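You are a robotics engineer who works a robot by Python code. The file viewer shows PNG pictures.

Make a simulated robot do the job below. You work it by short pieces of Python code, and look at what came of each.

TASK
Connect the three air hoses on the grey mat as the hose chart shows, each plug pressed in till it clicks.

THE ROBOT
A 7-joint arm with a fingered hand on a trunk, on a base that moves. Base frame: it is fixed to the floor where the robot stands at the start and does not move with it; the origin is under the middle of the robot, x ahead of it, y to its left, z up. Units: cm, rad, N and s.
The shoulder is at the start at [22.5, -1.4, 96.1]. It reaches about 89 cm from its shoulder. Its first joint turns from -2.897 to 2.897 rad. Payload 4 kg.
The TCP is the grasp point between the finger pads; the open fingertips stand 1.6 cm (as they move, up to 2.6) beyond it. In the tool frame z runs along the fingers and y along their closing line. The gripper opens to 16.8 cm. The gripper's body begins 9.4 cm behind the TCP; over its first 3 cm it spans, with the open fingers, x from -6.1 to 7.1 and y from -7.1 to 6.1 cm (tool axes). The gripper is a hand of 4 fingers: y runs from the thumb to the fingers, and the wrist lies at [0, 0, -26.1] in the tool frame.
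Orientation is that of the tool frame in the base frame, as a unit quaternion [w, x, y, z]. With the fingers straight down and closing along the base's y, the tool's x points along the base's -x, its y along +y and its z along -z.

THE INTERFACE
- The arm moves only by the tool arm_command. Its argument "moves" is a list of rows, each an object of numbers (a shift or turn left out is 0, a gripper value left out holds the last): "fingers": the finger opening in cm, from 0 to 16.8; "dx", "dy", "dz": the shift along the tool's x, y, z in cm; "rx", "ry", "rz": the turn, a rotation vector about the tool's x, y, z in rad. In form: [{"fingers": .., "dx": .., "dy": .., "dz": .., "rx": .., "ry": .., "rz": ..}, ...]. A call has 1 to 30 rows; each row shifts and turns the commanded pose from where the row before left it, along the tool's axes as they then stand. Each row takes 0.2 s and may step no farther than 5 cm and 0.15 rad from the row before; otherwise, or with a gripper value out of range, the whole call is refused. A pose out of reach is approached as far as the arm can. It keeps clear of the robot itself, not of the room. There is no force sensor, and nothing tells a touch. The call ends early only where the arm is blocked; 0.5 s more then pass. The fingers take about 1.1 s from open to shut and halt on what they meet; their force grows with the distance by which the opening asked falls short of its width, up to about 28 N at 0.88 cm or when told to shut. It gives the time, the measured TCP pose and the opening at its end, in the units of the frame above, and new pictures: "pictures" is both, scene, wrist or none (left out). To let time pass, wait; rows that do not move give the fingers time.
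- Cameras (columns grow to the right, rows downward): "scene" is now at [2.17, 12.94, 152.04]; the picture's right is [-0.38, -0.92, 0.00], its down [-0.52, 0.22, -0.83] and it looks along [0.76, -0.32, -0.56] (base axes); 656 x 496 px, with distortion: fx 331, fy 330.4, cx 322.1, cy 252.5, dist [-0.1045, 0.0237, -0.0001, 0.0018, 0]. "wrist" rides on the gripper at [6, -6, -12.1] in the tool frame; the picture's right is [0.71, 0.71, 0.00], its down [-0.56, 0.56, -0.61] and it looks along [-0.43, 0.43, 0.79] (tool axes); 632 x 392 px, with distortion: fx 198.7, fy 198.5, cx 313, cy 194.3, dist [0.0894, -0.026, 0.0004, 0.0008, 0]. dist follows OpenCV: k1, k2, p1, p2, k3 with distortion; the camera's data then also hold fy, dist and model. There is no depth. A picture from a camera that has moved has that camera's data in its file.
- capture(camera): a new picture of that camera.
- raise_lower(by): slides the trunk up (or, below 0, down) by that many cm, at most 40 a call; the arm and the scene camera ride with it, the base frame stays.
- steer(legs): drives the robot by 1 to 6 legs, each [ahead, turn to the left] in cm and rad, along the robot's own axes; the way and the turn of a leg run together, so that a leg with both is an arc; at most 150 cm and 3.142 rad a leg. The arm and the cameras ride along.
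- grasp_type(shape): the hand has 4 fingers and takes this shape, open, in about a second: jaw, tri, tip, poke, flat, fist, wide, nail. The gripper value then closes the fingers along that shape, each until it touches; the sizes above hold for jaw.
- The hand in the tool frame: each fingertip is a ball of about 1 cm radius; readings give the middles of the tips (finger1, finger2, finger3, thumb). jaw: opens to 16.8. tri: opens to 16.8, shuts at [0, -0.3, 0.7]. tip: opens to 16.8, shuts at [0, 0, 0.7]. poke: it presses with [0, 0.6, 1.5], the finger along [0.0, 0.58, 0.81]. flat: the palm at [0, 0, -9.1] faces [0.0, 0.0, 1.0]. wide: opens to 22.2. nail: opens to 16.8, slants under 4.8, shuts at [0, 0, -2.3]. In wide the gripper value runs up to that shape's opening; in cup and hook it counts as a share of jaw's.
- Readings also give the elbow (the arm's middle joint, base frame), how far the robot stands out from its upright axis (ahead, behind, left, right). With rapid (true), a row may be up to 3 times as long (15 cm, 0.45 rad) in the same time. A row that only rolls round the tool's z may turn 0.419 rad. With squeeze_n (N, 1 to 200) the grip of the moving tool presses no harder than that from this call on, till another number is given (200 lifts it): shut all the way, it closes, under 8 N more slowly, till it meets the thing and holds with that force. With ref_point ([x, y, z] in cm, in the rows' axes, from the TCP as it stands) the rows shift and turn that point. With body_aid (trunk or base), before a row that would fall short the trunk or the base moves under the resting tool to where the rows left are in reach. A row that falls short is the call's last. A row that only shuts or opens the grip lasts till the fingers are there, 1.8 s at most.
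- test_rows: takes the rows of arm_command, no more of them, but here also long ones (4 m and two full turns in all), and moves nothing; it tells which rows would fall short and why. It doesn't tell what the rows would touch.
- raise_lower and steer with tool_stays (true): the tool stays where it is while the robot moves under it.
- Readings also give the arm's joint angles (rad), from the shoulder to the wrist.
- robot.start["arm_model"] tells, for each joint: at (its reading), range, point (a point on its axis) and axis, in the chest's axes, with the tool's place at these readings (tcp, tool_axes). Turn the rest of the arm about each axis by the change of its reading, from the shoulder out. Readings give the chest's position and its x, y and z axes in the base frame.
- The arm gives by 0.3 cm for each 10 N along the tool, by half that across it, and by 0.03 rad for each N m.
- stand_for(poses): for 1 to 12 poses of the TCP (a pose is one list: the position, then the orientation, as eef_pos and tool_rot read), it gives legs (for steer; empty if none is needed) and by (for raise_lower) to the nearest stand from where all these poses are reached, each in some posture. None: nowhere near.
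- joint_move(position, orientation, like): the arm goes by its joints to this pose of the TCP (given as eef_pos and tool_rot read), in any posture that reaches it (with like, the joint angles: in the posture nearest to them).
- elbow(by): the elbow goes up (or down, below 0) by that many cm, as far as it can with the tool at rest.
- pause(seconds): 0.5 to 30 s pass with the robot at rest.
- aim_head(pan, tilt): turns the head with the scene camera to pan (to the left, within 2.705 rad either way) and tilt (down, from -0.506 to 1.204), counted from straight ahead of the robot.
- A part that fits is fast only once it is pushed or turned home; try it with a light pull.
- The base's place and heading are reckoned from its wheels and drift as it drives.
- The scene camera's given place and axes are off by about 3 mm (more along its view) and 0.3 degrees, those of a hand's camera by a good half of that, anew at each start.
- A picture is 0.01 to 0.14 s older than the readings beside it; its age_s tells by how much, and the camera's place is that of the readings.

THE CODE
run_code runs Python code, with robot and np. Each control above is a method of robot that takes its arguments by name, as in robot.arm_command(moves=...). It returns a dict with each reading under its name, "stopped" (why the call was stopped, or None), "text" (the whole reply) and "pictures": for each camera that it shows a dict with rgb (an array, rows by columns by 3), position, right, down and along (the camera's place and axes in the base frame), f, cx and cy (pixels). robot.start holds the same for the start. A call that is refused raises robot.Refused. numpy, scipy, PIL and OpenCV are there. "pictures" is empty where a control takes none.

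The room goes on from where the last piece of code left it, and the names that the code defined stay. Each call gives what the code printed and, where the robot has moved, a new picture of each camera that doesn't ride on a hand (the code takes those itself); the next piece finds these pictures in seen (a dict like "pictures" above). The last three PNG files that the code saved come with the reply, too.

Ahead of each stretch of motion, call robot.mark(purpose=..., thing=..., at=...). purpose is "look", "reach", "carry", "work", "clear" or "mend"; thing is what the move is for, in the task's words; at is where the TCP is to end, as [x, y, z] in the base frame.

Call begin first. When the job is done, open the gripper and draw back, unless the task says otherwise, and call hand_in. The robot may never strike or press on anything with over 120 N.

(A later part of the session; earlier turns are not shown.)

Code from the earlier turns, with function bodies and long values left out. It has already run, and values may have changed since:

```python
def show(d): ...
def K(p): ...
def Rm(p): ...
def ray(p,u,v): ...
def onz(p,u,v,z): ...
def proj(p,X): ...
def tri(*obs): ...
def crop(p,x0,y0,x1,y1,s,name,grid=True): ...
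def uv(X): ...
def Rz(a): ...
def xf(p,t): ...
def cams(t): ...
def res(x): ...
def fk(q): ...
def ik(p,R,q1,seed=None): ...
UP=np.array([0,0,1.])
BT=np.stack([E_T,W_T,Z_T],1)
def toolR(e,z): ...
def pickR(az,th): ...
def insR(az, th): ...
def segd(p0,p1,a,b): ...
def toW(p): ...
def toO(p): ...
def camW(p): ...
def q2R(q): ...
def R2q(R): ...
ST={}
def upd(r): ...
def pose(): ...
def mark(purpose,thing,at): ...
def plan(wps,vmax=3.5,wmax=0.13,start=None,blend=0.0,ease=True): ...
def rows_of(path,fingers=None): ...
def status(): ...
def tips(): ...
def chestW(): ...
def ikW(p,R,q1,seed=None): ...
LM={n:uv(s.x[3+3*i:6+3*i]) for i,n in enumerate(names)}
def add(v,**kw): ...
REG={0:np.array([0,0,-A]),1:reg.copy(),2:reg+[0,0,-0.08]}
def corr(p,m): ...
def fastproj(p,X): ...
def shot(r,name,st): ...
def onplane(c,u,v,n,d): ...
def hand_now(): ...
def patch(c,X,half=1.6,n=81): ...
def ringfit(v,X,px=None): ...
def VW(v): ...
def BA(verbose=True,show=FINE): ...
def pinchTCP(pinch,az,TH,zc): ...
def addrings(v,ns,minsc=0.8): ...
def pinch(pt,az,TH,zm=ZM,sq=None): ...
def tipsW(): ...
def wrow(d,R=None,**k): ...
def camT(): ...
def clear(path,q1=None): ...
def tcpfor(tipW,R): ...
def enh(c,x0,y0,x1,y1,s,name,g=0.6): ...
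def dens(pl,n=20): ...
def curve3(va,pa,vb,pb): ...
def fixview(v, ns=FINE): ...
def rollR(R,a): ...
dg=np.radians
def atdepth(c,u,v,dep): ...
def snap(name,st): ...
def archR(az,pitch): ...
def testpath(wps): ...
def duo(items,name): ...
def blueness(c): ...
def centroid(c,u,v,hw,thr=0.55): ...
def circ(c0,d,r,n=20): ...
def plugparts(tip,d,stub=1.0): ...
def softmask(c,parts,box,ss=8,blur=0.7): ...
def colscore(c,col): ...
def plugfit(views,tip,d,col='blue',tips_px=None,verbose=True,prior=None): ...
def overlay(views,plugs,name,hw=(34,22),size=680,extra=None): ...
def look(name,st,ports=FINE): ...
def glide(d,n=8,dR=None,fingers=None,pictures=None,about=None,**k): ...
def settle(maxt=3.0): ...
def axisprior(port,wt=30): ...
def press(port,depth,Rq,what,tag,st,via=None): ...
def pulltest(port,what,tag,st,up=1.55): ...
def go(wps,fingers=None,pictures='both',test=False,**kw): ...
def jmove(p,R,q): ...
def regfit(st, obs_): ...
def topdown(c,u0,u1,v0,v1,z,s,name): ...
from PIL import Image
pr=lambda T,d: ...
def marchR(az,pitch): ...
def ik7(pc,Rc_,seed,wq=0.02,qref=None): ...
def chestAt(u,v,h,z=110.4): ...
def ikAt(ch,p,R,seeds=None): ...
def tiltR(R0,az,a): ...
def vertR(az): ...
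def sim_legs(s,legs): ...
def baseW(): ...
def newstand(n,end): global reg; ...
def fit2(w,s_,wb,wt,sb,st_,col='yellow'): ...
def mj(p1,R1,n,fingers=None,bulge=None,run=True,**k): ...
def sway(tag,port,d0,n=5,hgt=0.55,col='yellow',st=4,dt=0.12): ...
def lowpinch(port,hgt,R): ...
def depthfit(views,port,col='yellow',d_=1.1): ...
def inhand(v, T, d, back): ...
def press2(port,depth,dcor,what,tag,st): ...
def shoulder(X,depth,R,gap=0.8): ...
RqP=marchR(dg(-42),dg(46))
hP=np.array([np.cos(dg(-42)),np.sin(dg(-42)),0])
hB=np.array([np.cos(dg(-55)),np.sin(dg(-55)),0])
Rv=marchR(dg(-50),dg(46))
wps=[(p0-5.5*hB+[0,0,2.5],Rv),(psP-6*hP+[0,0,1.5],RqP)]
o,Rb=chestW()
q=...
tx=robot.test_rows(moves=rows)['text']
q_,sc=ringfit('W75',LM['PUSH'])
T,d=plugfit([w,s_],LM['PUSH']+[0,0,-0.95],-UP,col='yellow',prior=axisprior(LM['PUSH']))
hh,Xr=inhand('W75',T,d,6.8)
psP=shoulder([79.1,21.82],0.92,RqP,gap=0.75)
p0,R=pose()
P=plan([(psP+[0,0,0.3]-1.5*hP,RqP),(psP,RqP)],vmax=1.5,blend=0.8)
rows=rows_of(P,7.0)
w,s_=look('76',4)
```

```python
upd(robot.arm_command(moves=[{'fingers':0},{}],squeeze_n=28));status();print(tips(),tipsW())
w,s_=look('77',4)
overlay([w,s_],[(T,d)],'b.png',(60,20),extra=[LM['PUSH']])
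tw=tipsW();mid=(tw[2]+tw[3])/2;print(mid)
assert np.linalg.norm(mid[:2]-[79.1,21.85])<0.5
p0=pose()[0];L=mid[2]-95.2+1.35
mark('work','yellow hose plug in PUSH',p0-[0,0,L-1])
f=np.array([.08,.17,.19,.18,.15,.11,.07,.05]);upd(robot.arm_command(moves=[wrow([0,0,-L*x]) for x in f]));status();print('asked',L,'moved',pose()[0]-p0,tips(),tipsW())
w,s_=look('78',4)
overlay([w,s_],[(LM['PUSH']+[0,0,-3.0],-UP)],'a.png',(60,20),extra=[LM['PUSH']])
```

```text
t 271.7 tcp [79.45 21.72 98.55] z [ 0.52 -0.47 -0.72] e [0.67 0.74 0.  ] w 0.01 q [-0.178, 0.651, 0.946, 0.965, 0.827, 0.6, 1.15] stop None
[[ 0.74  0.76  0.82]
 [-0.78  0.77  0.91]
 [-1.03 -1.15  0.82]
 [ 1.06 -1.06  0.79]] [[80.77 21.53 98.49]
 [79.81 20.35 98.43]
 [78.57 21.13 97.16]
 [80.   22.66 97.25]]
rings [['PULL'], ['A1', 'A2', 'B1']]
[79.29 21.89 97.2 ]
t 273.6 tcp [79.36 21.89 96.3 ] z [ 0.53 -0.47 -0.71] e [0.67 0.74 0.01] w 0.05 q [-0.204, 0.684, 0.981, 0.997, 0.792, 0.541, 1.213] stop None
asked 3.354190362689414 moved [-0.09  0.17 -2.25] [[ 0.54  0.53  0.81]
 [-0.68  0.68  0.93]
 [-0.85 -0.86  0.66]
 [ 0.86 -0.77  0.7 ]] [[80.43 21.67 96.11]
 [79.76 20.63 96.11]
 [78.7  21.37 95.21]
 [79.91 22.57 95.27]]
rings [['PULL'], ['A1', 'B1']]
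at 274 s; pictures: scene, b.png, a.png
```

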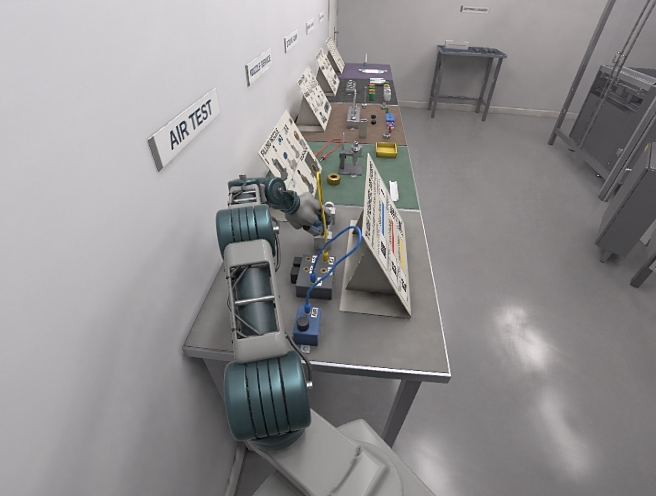

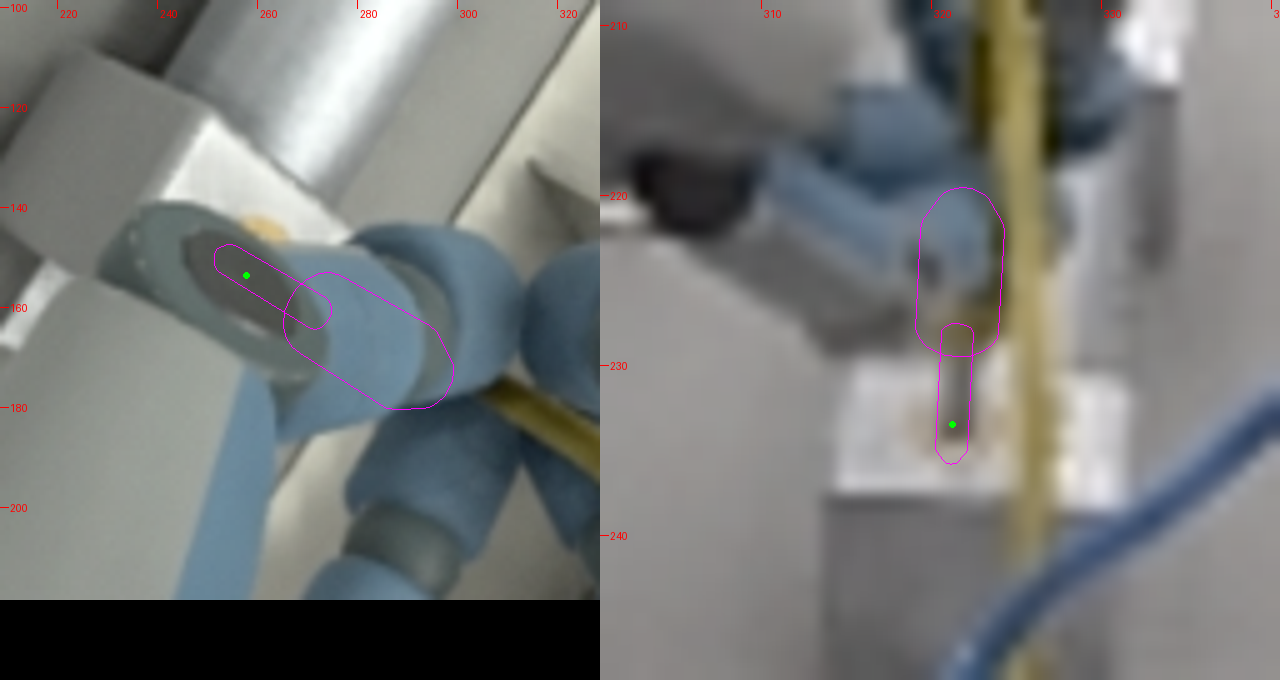

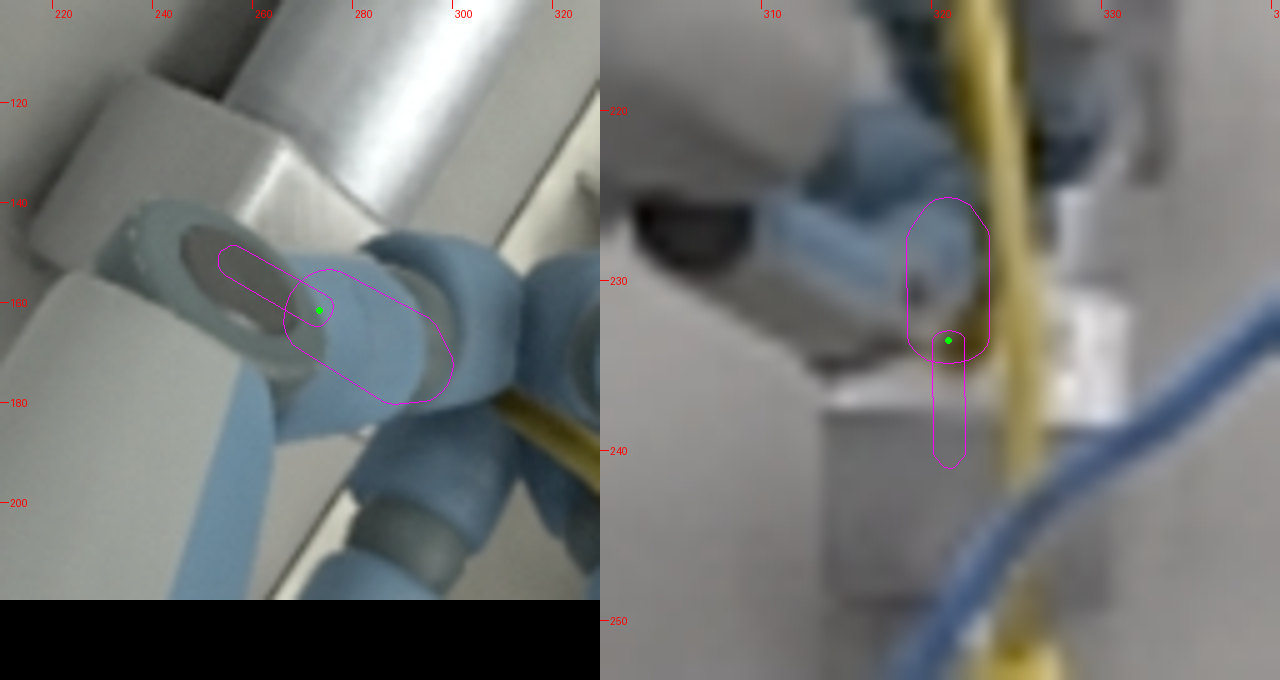

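```python
pulltest('PUSH','yellow hose plug in PUSH','79',4,up=1.65);print(tips(),tipsW())
w,s_=VW('W79'),VW('S79')
overlay([w,s_],[(LM['PUSH']+[0,0,-3.0],-UP)],'a.png',(60,20),extra=[LM['PUSH']])
```

```text
t 274.6 tcp [79.34 21.72 96.36] z [ 0.51 -0.47 -0.72] e [ 0.67  0.74 -0.  ] w 0.05 q [-0.187, 0.663, 0.974, 0.986, 0.803, 0.574, 1.187] stop None
asked 1.65 moved [-0.02 -0.18  0.06]
rings [['PULL'], ['A1', 'B1']]
[[ 0.54  0.53  0.81]
 [-0.68  0.68  0.93]
 [-0.85 -0.86  0.66]
 [ 0.86 -0.77  0.7 ]] [[80.41 21.49 96.14]
 [79.73 20.45 96.16]
 [78.65 21.19 95.29]
 [79.86 22.4  95.32]]
at 275 s; pictures: scene, a.png
```

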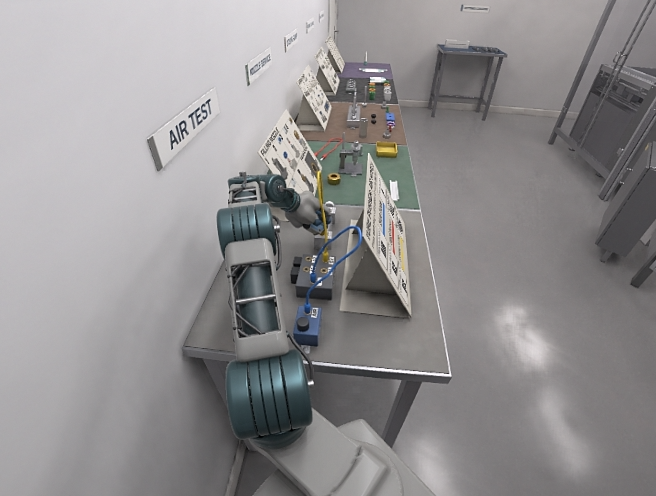

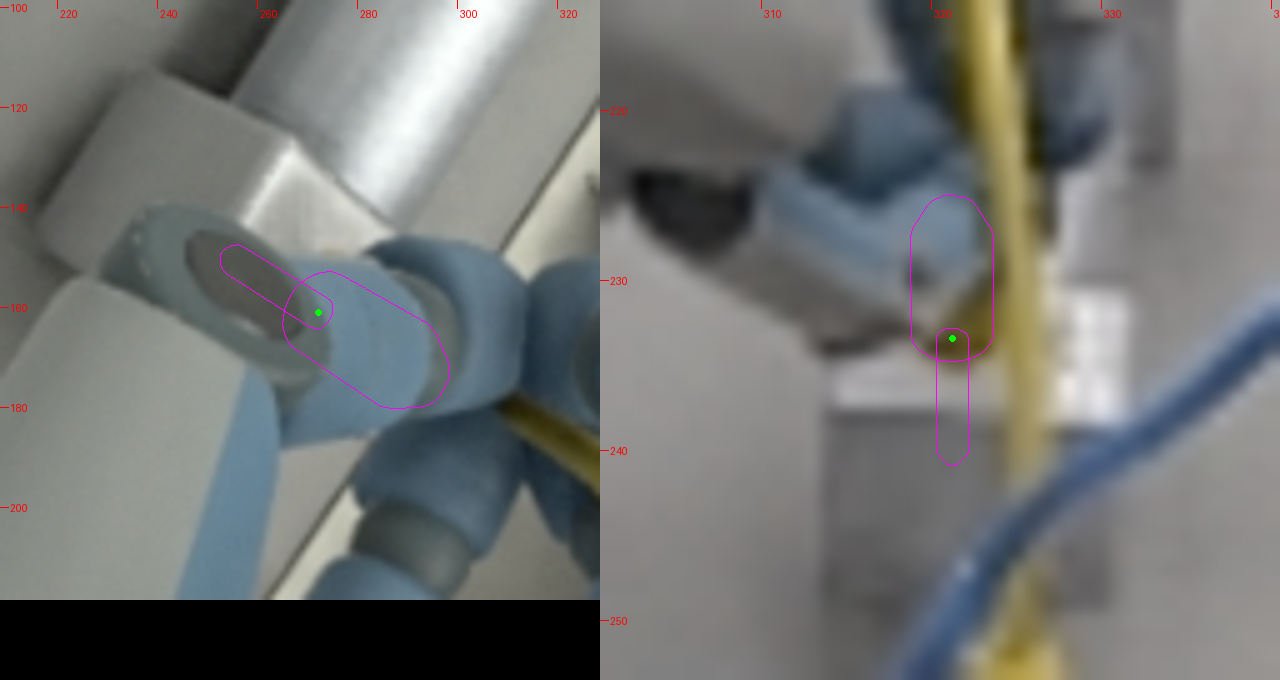

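```python
p0,R=pose()
Rtr=marchR(dg(25),dg(55));ptr=np.array([44,31,122.])
wps=[(p0-7*hP+[0,0,3],RqP),([64,31,110],marchR(dg(-15),dg(48))),(ptr,Rtr)]
q=np.array(ST['joint angles']);o,Rb=chestW()
for p,R_ in plan(wps,vmax=4,blend=2)[::2]+[wps[-1]]:
    q,e,m=ik7(Rb.T@(p-o),Rb.T@R_,q);print(p,q.round(2),round(e,2),round(m,2),(fk(q)[2]@Rb.T+o)[[1,3,4,5]].round(0).tolist())
mark('clear','yellow hose plug in PUSH',wps[0][0])
rows=[wrow([0,0,-0.45]),{'fingers':5.5}]+rows_of(plan(wps,vmax=3.8,blend=2),5.5)
for r_ in rows[8:]: r_['fingers']=4.0
tx=robot.test_rows(moves=rows)['text'];print(len(rows),tx[:200]);assert tx.startswith('every')
upd(robot.arm_command(moves=rows));status()
w,s_=look('80',4)
Image.fromarray(w['rgb']).resize((1264,784),Image.LANCZOS).save('b.png')
enh(s_,230,140,400,340,5,'c.png',0.9)
print(ST['stands out'])
```

```text
[79.34 21.72 96.36] [-0.19  0.67  0.97  0.99  0.81  0.57  1.19] 0.0 0.66 [[18.0, 23.0, 102.0], [40.0, 31.0, 122.0], [60.0, 37.0, 117.0], [66.0, 34.0, 115.0]]
[75.81 24.75 98.55] [-0.31  0.74  0.87  1.1   0.83  0.57  1.21] 0.0 0.64 [[16.0, 24.0, 102.0], [36.0, 32.0, 124.0], [56.0, 40.0, 119.0], [62.0, 37.0, 117.0]]
[ 70.48  27.96 103.3 ] [-0.5   0.91  0.61  1.37  0.7   0.54  1.17] 0.0 0.76 [[13.0, 25.0, 102.0], [29.0, 32.0, 130.0], [49.0, 40.0, 125.0], [55.0, 37.0, 122.0]]
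[ 64.93  30.03 108.48] [-0.62  1.07  0.31  1.61  0.52  0.55  1.04] 0.0 0.95 [[11.0, 25.0, 102.0], [22.0, 29.0, 134.0], [41.0, 37.0, 130.0], [48.0, 36.0, 128.0]]
[ 58.69  30.94 113.13] [-0.68  1.21  0.03  1.78  0.29  0.65  0.88] 0.0 0.79 [[10.0, 25.0, 102.0], [14.0, 27.0, 136.0], [35.0, 33.0, 135.0], [42.0, 32.0, 133.0]]
[ 51.88  31.   117.27] [-0.67  1.37 -0.24  1.88 -0.03  0.84  0.76] 0.0 0.68 [[10.0, 25.0, 102.0], [7.0, 25.0, 136.0], [29.0, 28.0, 138.0], [36.0, 29.0, 138.0]]
[ 45.54  31.   121.08] [-0.7   1.73 -0.33  1.8  -0.7   1.03  0.89] 0.0 0.63 [[10.0, 26.0, 102.0], [5.0, 27.0, 136.0], [25.0, 22.0, 142.0], [31.0, 25.0, 142.0]]
[ 44.  31. 122.] [-0.73  1.86 -0.3   1.73 -0.93  1.05  0.98] 0.0 0.5 [[9.0, 26.0, 102.0], [5.0, 27.0, 136.0], [24.0, 20.0, 143.0], [30.0, 25.0, 143.0]]
16 every row is in reach
fingertips at the last pose, as now bent (base frame): [[41.4, 1.3, 121.4], [41.5, 0.1, 121.4], [40.1, -0.1, 120.7], [40.2, 1.6, 120.7]]
t 279.0 tcp [ 44.    30.71 121.83] z [ 0.53  0.24 -0.82] e [-0.41  0.91  0.  ] w 4.03 q [-0.721, 1.859, -0.323, 1.778, -0.892, 1.031, 0.941] stop None
rings [[], ['A1', 'A2', 'B1']]
[50.9, 25.5, 26.7, 26.7]
at 279 s; pictures: scene, b.png, c.png
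```

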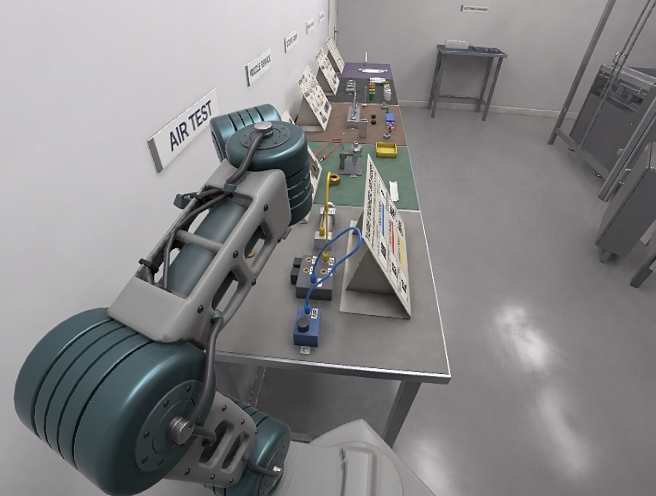

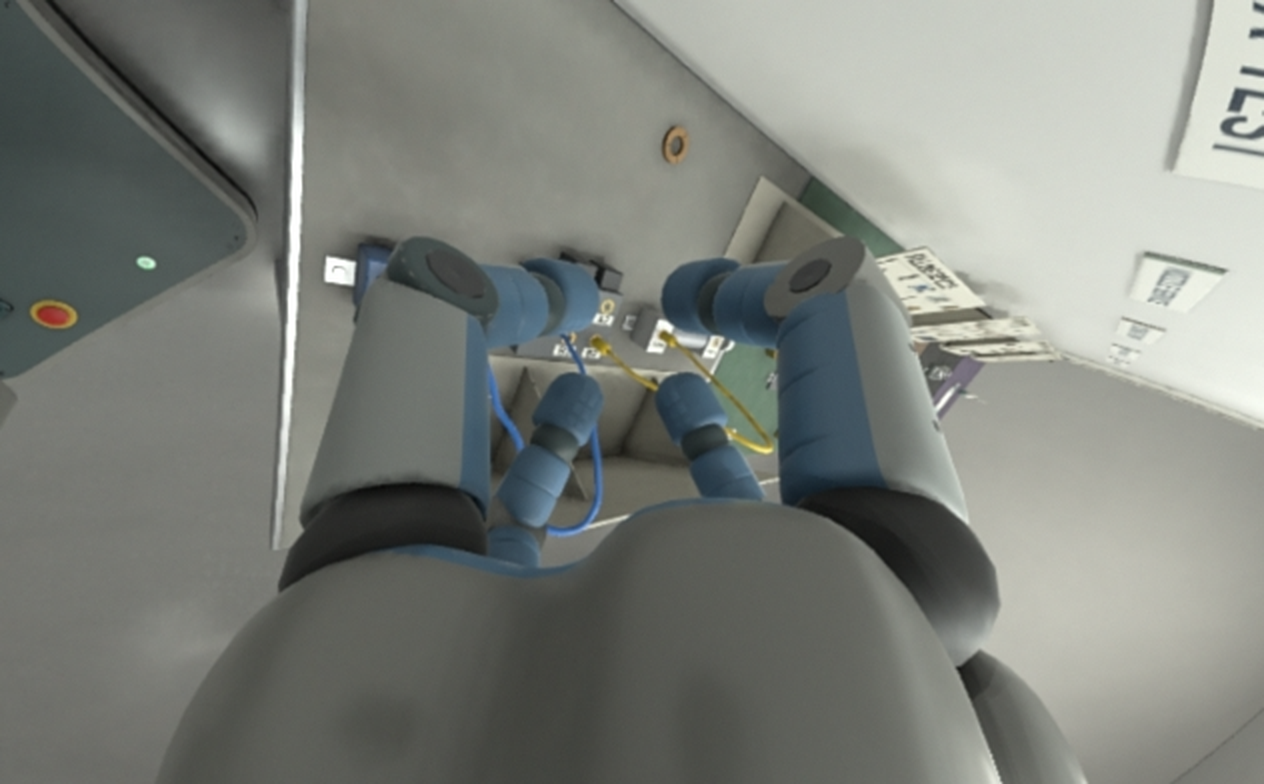

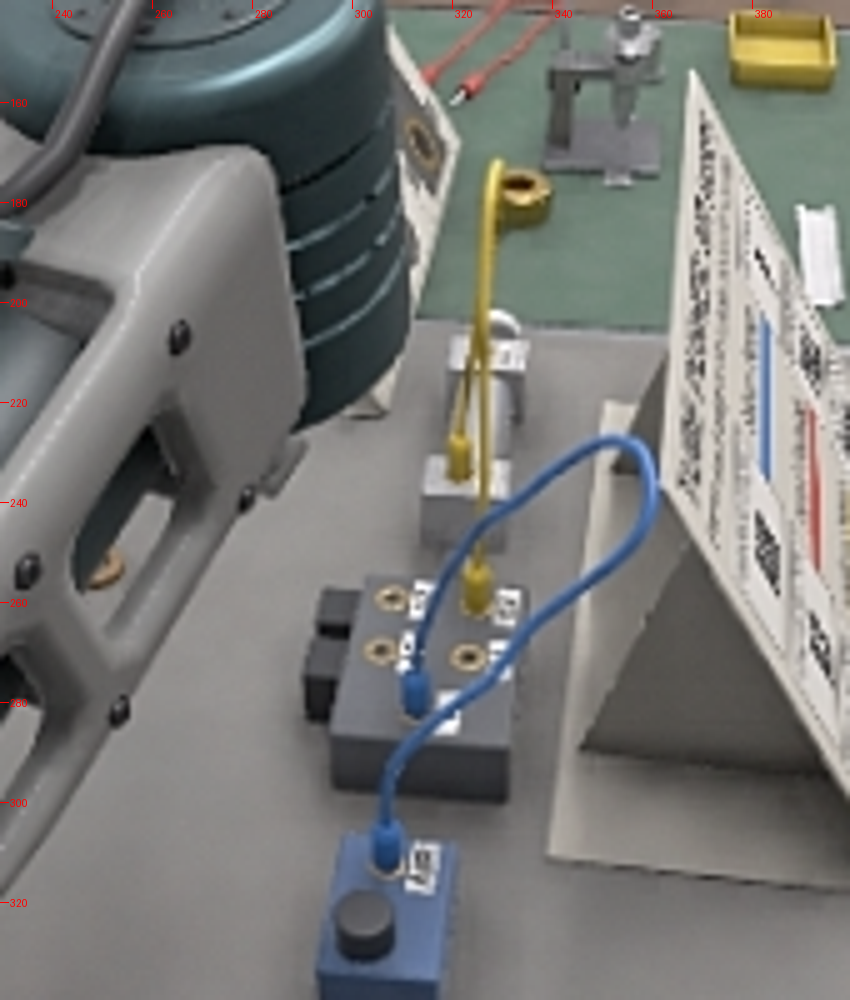

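```python
b=baseW();print(b)
legs=[[-7,0],[0,round(-np.pi/2-b[2],3)],[23.3,0],[70.7,1.571],[64.5,0],[39.3,1.571]]
end=sim_legs(b,legs)
mark('reach','red hose',[144,0,122])
r=upd(robot.steer(legs=legs));print(r['text'][-300:]);print(baseW())
newstand(5,end);status()
w,s_=snap('81',5)
Image.fromarray(w['rgb']).resize((1264,784),Image.LANCZOS).save('b.png')
Image.fromarray(s_['rgb']).resize((1312,992),Image.LANCZOS).save('a.png')
```

```text
(np.float64(4.335002321290553), np.float64(4.442263609443706), np.float64(0.8089196247425404))
-0.5 -0.6 46.3
-0.5 -0.6 -90.0
-0.5 -23.9 -90.0
44.5 -68.9 -0.0
109.0 -68.9 -0.0
134.0 -43.9 90.0
unk travel left (down, up): [-58.9, 0.1]
robot x, y, heading: [76.85, -108.98, 1.115]
stands out: [50.8, 26.0, 26.7, 26.7]
chest position: [77.18, -108.85, 110.52]
chest axes: [[0.4395, 0.8982, 0.0], [-0.8982, 0.4395, -0.0001], [-0.0001, 0.0, 1.0]]
head pan, tilt: [-0.698, 0.719]
cut short: leg 4, 6
(np.float64(125.76596148020899), np.float64(-50.98749696865266), np.float64(1.5799196247425404))
t 298.3 tcp [144.86   2.67 121.86] z [ 0.21  0.54 -0.82] e [-0.93  0.36 -0.  ] w 3.99 q [-0.719, 1.866, -0.318, 1.772, -0.911, 1.03, 0.942] stop None
at 298 s; pictures: scene, b.png, a.png
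```

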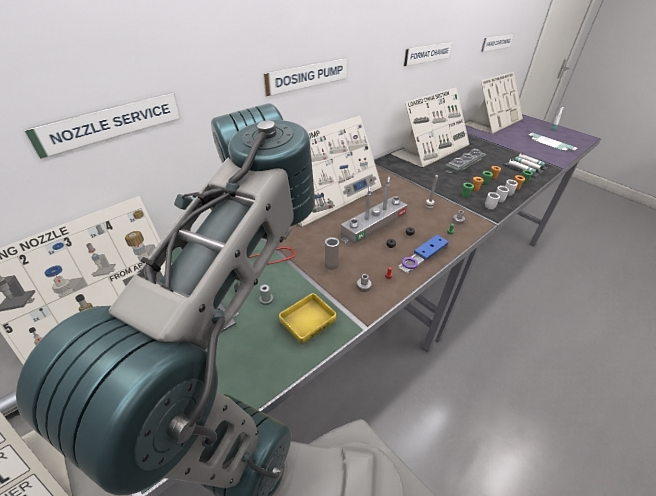

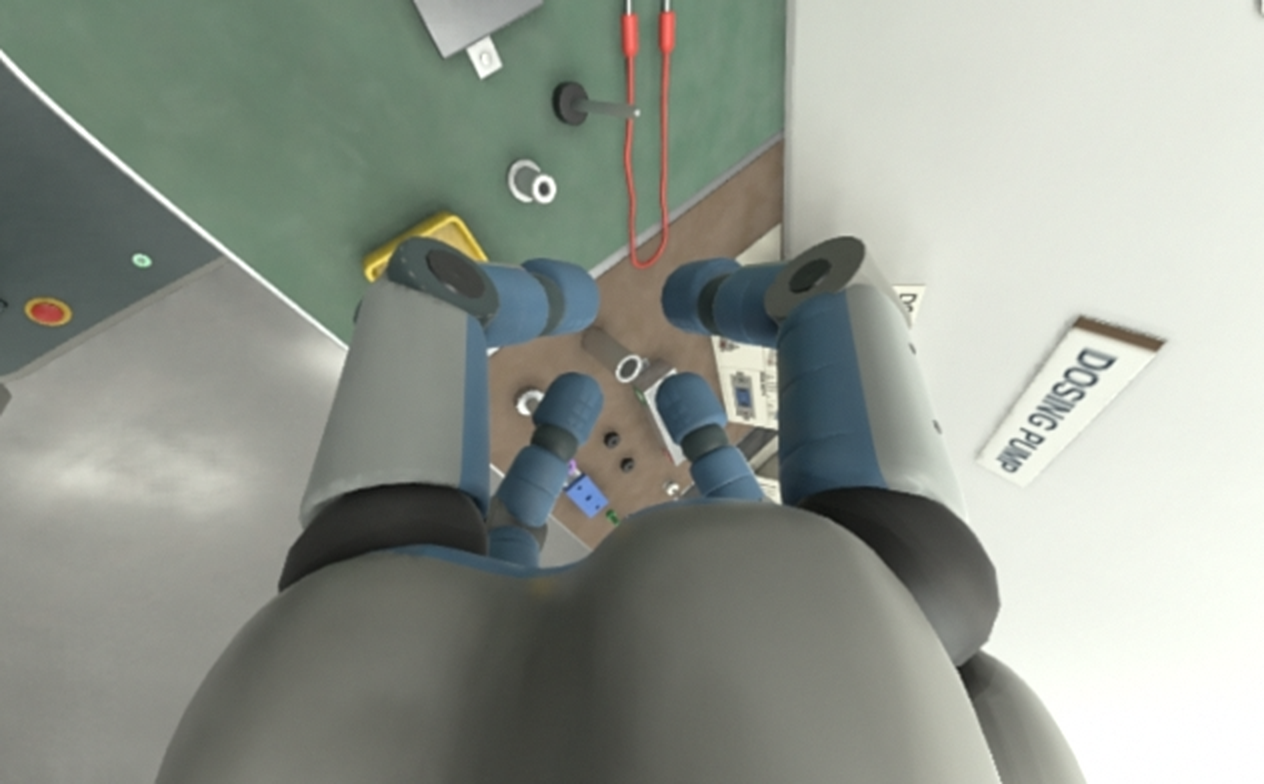

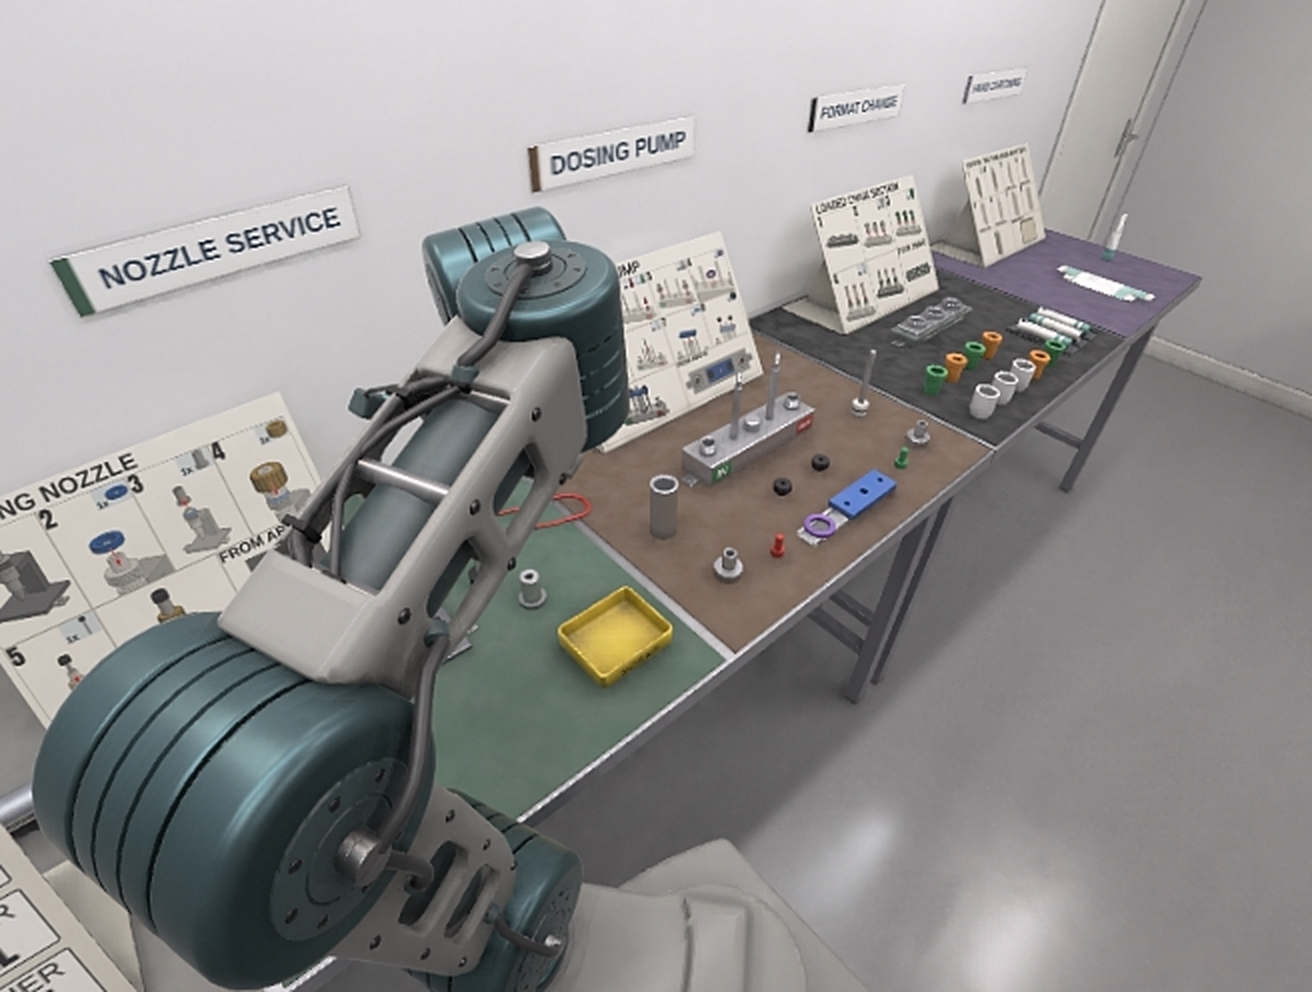

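```python
print(r['text'][:200]); print(r['stopped'])
enh(s_,240,230,380,360,7,'a.png',0.9)
enh(w,190,0,370,150,7,'b.png',0.9)
ob=[('S81',np.array(X),np.array(px)) for X,px in(((148.05,-6.06,89.4),(302.5,337)),((159.1,-5.84,89.4),(336,315)),((158.9,3.5,89.4),(312,293.5)),((148.05,3.35,89.4),(279.5,315)),((149.49,12.07,86.8),(266,299)))]
ob+=[('W81',np.array(X),np.array(px)) for X,px in(((145.89,19.83,87.3),(284.5,52)),((149.49,12.07,86.8),(263,90.5)),((138.49,10.35,86.9),(223,28)),((148.05,3.35,89.4),(226,106.5)))]
regfit(5,ob);reg=REG[5];print(baseW());status()
```

```text
time_s: 298.3
eef_pos: [107.1, -71.92, 121.86]
tool_rot: [0.007, 0.686, 0.661, 0.304]
gripper_width: 3.99
shape: jaw
fingertips: [[2.94, 0.01, 0.67], [-0.01, 2.9, 0.75], [-2.91, -0.03, 0.6], [0.02, -2
None
reg [16.72 19.6  25.98] res [-1.1  1.3 -1.  -0.7 -0.5  0.2 -0.4 -0.5  0.4 -0.5  1.   0.7 -0.6 -0.
 -1.9 -0.3  1.2  2.4]
(np.float64(133.53700029183713), np.float64(-44.71165114865697), np.float64(1.5683540886233287))
t 298.3 tcp [144.5    1.85 121.86] z [ 0.21  0.54 -0.82] e [-0.93  0.36 -0.  ] w 3.99 q [-0.719, 1.866, -0.318, 1.772, -0.911, 1.03, 0.942] stop None
at 298 s; pictures: a.png, b.png
```

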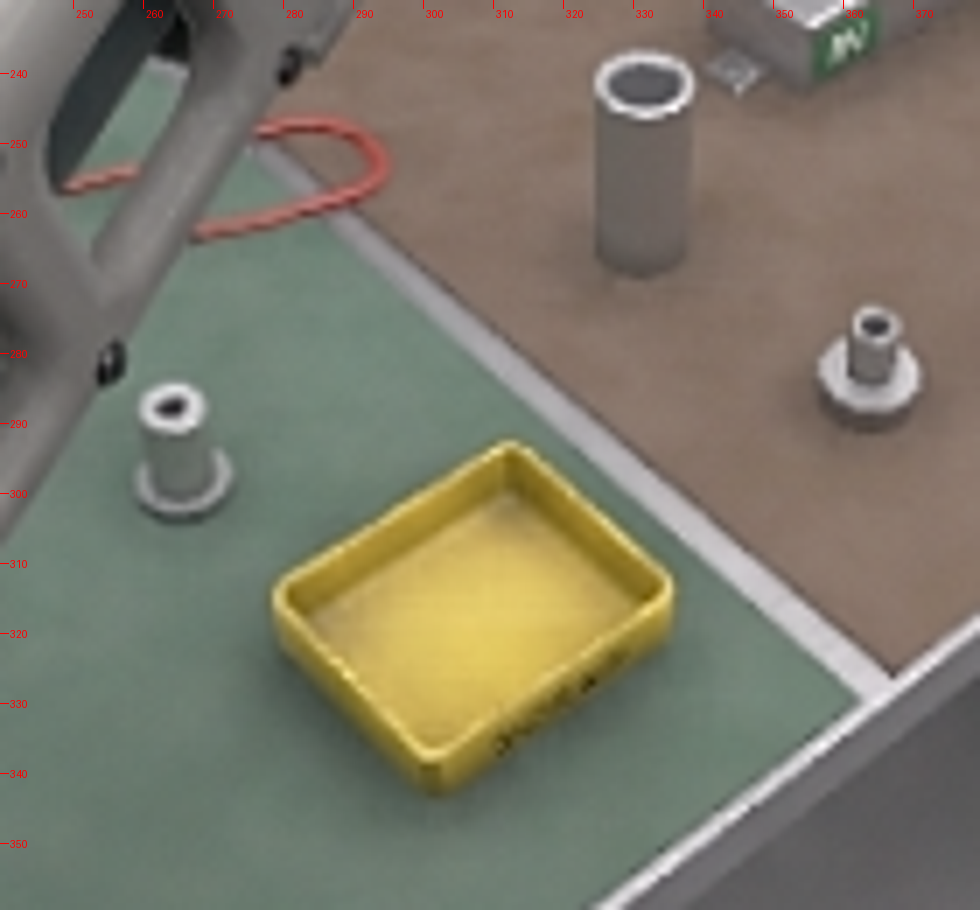

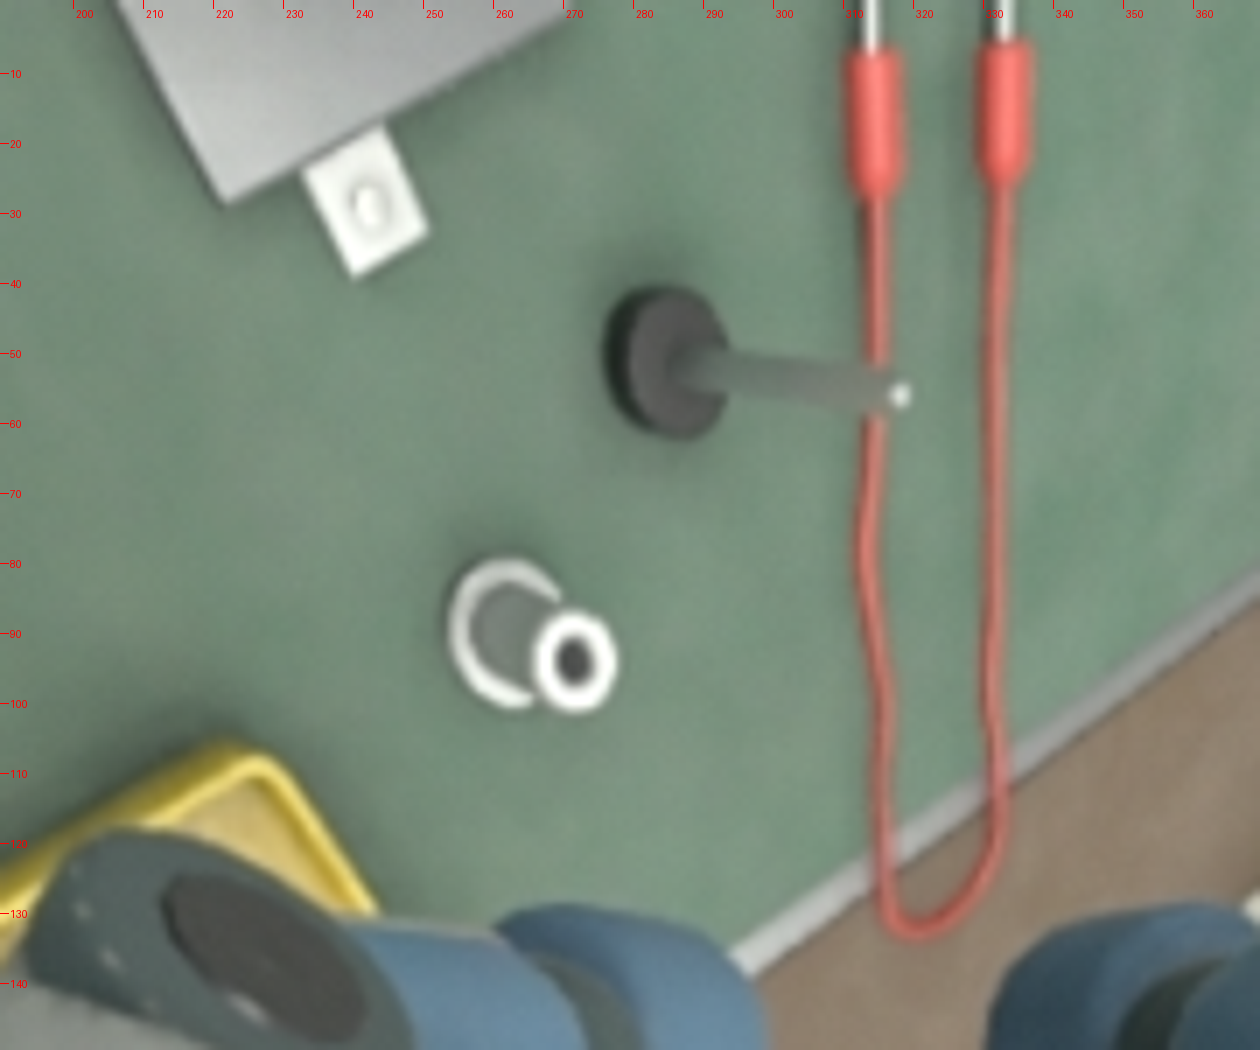

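```python
w,s_=VW('W81'),VW('S81')
NB=onz(w,285,51.5,87.7);print('needle foot',NB)
for z in(97,98,99,100): print(z,onz(w,318,56,z))
for nm,f_,r_ in(('near',(314.3,7),(315,28)),('far',(333.2,5.5),(332.8,26.5))): print(nm,onz(w,*f_,87.25),onz(w,*r_,87.25))
print([onz(w,*px,86.8).round(1).tolist() for px in((315,45),(313,78),(315.7,100),(316,125),(321,132.5),(332,118),(331,70))])
print('big tube',onz(s_,331,264,86.5),[onz(s_,331.5,241.5,z) for z in(95,96,97)])
print('small tube',onz(w,262,90,86.7),tri((w,271.5,94),(s_,264.2,287.7)))
for px in((301,337.5),(335.3,313.5),(312.3,293.3),(279,314.7)): print(onz(s_,*px,89.4))
Rr=vertR(dg(160+180))
print((Rr@BT).T)
for p,R_ in (([143.7,28.5,103],Rr),([143.7,28.5,88],Rr),([153,27,105],vertR(dg(0))),([160,17,105],vertR(dg(45))),([154.3,-0.8,89.7],vertR(dg(68))),([158.5,9,89],vertR(dg(68)))):
    q,e,m=ikAt(chestW(),p,R_,[[0,0.2,0.5,1.4,0,1,2],[0,0.5,0.5,2,0,1,1]]);print(p,q.round(2),round(e,2),round(m,2))
```

```text
needle foot [145.58  19.62  87.7 ]
97 [146.22  20.81  97.  ]
98 [145.87  20.15  98.  ]
99 [145.51  19.49  99.  ]
100 [145.16  18.84 100.  ]
near [142.2   28.94  87.25] [145.08  28.05  87.25]
far [143.56  33.51  87.25] [146.55  32.55  87.25]
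[[147.7, 27.4, 86.8], [153.1, 24.8, 86.8], [157.9, 23.8, 86.8], [163.9, 21.7, 86.8], [166.9, 22.5, 86.8], [165.2, 27.3, 86.8], [154.0, 30.2, 86.8]]
big tube [172.75  11.17  86.5 ] [array([173.24,  11.7 ,  95.  ]), array([172.42,  10.81,  96.  ]), array([171.61,   9.91,  97.  ])]
small tube [149.41  12.06  86.7 ] (array([149.34,  12.  ,  91.39]), [0.06, 0.06])
[148.11  -5.81  89.4 ]
[159.32  -5.71  89.4 ]
[159.15   3.49  89.4 ]
[148.     3.32  89.4 ]
[[ 0.34  0.94 -0.  ]
 [ 0.94 -0.34  0.  ]
 [ 0.   -0.   -1.  ]]
[143.7, 28.5, 103] [ 0.07  0.1   0.89  0.63 -0.    1.62  2.53] 0.0 0.39
[143.7, 28.5, 88] [0.01 0.18 0.97 1.02 0.   1.15 2.51] 0.0 0.49
[153, 27, 105] [ 0.28 -0.    1.04  0.28 -0.    1.81  2.07] 0.17 0.2
[160, 17, 105] [0.19 0.34 0.54 1.16 0.   1.44 1.04] 0.0 0.57
[154.3, -0.8, 89.7] [-0.    0.77  0.19  2.27  0.    0.69  0.4 ] 0.0 0.3
[158.5, 9, 89] [0.15 0.47 0.47 1.87 0.   0.81 0.55] 0.0 0.7
at 298 s; pictures: none, as the robot has not moved
```

```python
Rr=vertR(dg(-17.5))
wps=[([143.5,18,112],tiltR(vertR(dg(15)),dg(80),dg(16))),([143.2,28.6,101],tiltR(Rr,dg(85),dg(3))),([143.3,28.6,93.5],Rr)]
P=plan(wps,vmax=3.6,blend=2.5);print(len(P))
q=np.array(ST['joint angles']);o,Rb=chestW()
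for p,R_ in P[::2]+[P[-1]]:
    q,e,m=ik7(Rb.T@(p-o),Rb.T@R_,q);print(p,q.round(2),round(e,2),round(m,2),round(np.linalg.norm(p[:2]-NB[:2]),1))
print(robot.test_rows(moves=rows_of(P))['text'][:300])
```

```text
17
[144.5    1.85 121.86] [-0.72  1.86 -0.32  1.78 -0.91  1.03  0.94] 0.0 0.49 17.8
[144.33   4.54 120.22] [-0.77  1.67 -0.24  1.74 -0.56  1.07  0.98] 0.0 0.69 15.1
[144.08   8.68 117.69] [-0.8   1.48 -0.06  1.62 -0.28  1.12  1.16] 0.0 0.88 11.0
[143.82  12.81 115.17] [-0.75  1.32  0.11  1.48 -0.2   1.18  1.42] 0.0 0.83 7.0
[143.6   17.03 112.14] [-0.66  1.16  0.28  1.33 -0.16  1.24  1.7 ] 0.0 0.77 3.3
[143.41  21.39 108.35] [-0.56  0.98  0.48  1.15 -0.11  1.3   1.97] 0.0 0.71 2.8
[143.3   25.37 103.56] [-0.44  0.77  0.7   0.95 -0.04  1.37  2.19] 0.0 0.63 6.2
[143.25  28.42  98.07] [-0.28  0.56  0.92  0.75 -0.04  1.44  2.41] 0.0 0.57 9.1
[143.3  28.6  93.5] [-0.27  0.54  1.01  0.75  0.    1.38  2.4 ] 0.0 0.61 9.3
[143.3  28.6  93.5] [-0.27  0.54  1.01  0.75  0.    1.38  2.4 ] 0.0 0.61 9.3
every row is in reach
fingertips at the last pose, as now bent (base frame): [[120.5, -47.2, 92.8], [117.7, -50.2, 92.8], [114.8, -47.4, 92.9], [117.6, -44.4, 92.9]]
at 298 s; pictures: scene
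```

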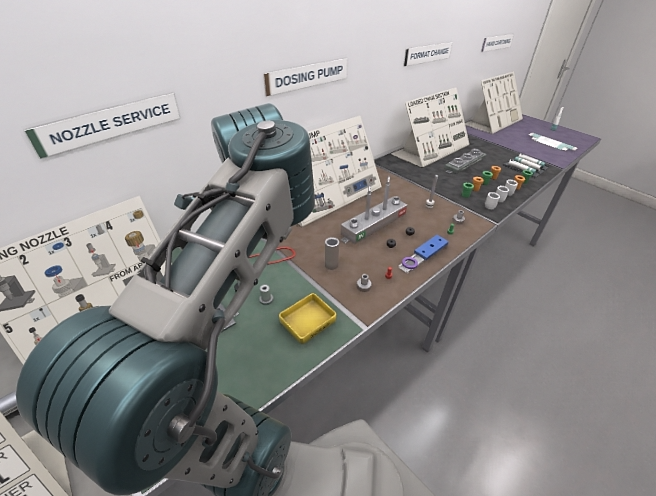

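```python
mark('reach','red hose plug',[143.4,28.6,88])
upd(robot.arm_command(moves=rows_of(P,4.0)));status()
w,s_=snap('82',5)
Image.fromarray(w['rgb']).resize((1264,784),Image.LANCZOS).save('b.png')
enh(s_,160,140,360,340,5,'c.png',0.9)
enh(w,260,100,380,200,9,'a.png',0.8)
```

```text
t 301.9 tcp [143.24  28.56  93.36] z [-0.  0. -1.] e [0.3  0.95 0.  ] w 3.99 q [-0.246, 0.506, 0.991, 0.787, -0.017, 1.361, 2.417] stop None
at 302 s; pictures: scene, b.png, c.png, a.png
```

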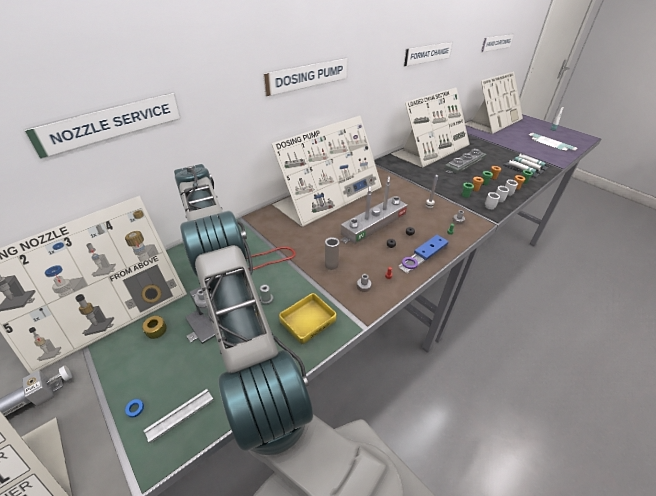

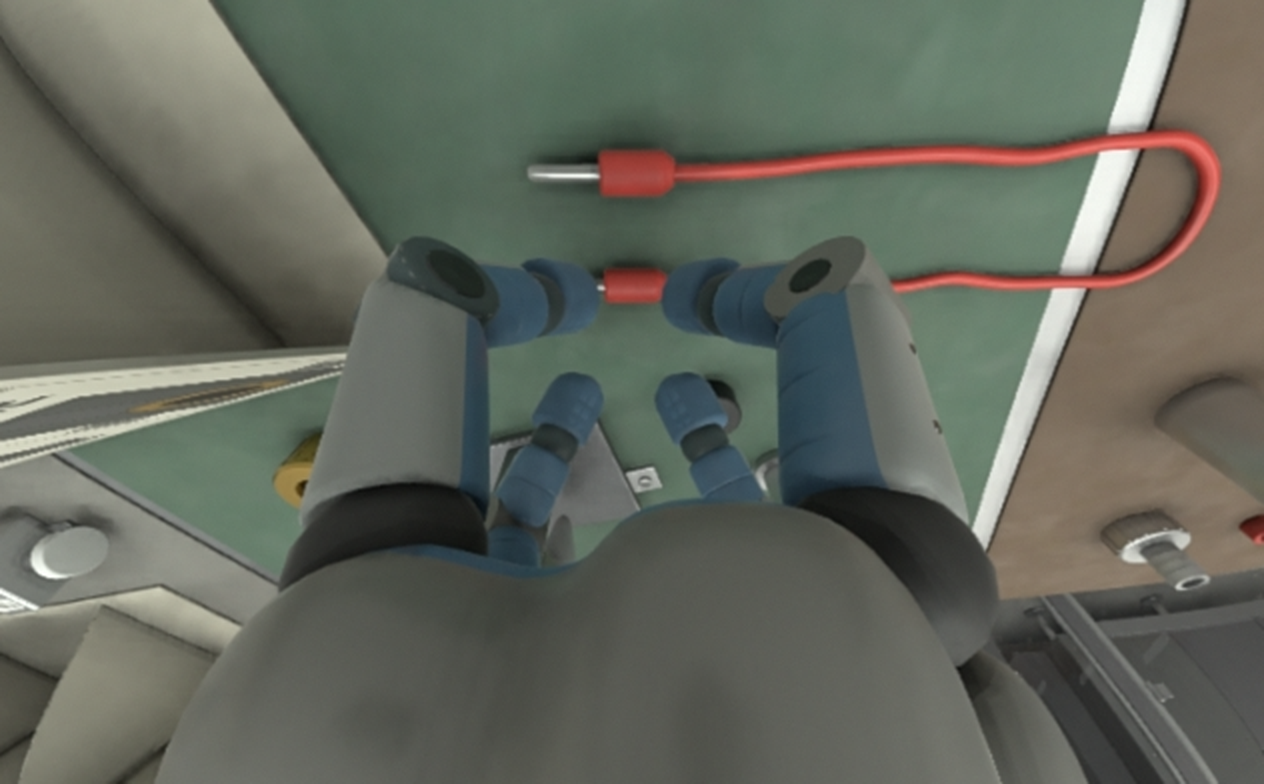

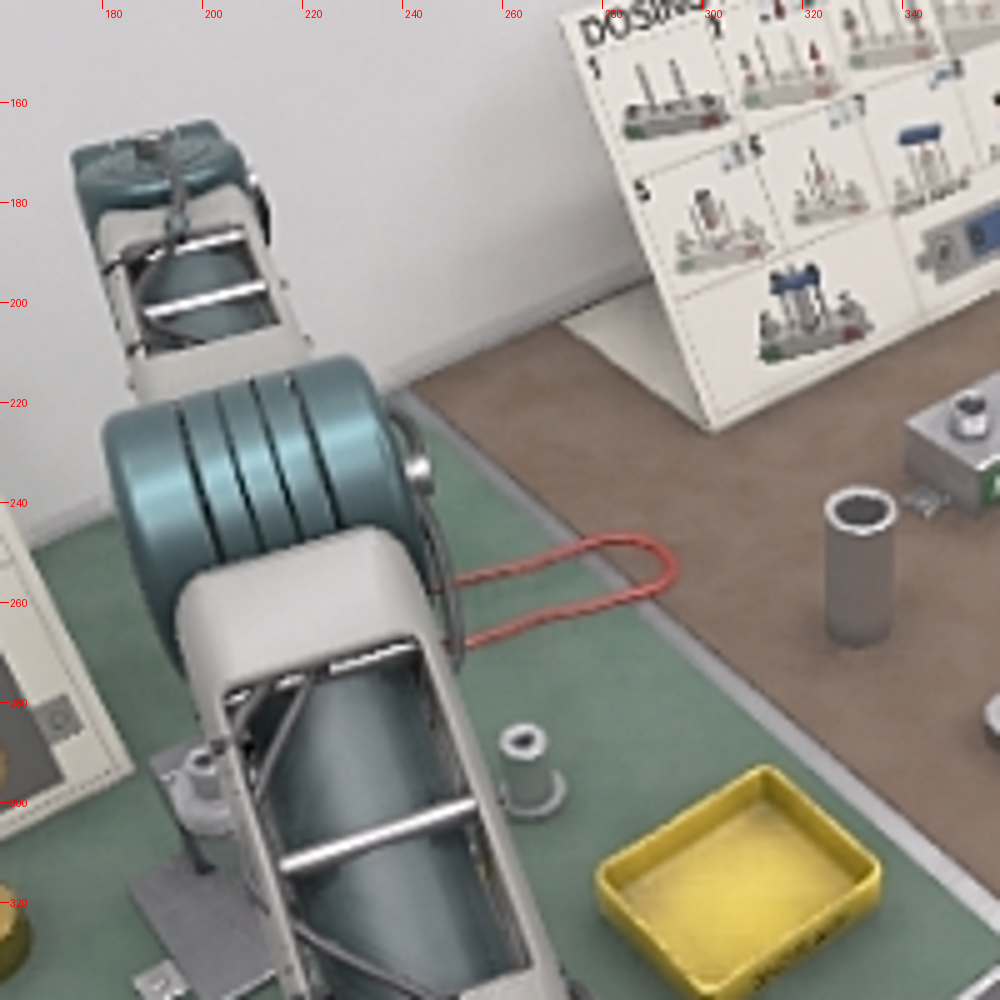

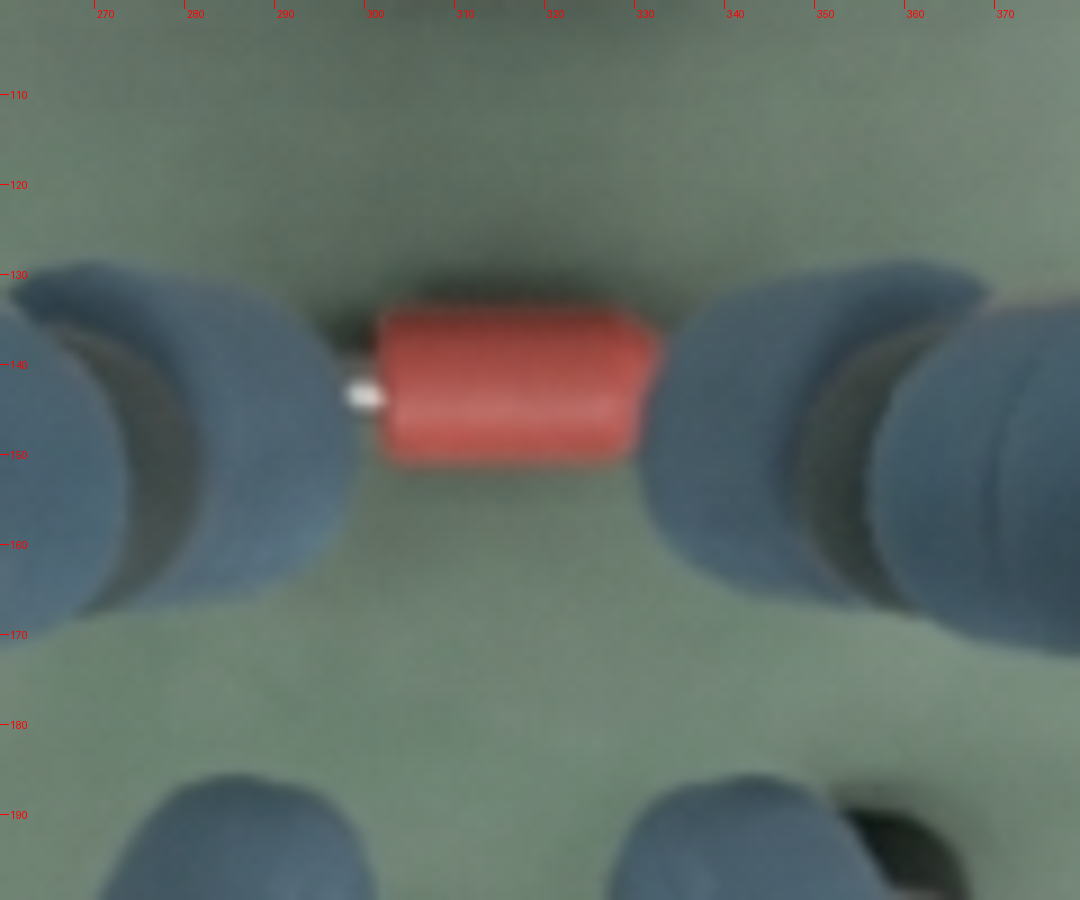

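```python
Fr=onz(w,302,142.5,87.2);p,R=pose();wv=(R@BT)[:,1]
pc=Fr+1.22*wv;print(Fr,pc,p)
enh(w,320,170,400,240,10,'a.png',0.8)
for px in((370.5,205),(357,190),(366,215)): X=onz(w,*px,87.4);print(X,np.linalg.norm(X[:2]-NB[:2]))
print(fastproj(w,np.array([NB,[NB[0],NB[1],98.8]])),np.linalg.norm(pc[:2]-NB[:2]))
```

```text
[142.1   29.16  87.2 ] [143.26  28.79  87.2 ] [143.24  28.56  93.36]
[147.42  19.19  87.4 ] 1.889647917610765
[146.26  21.93  87.4 ] 2.4102821936775634
[146.66  17.67  87.4 ] 2.2282800337638653
[[355.07 207.42]
 [379.97 306.22]] 9.462111556309958
at 302 s; pictures: a.png
```

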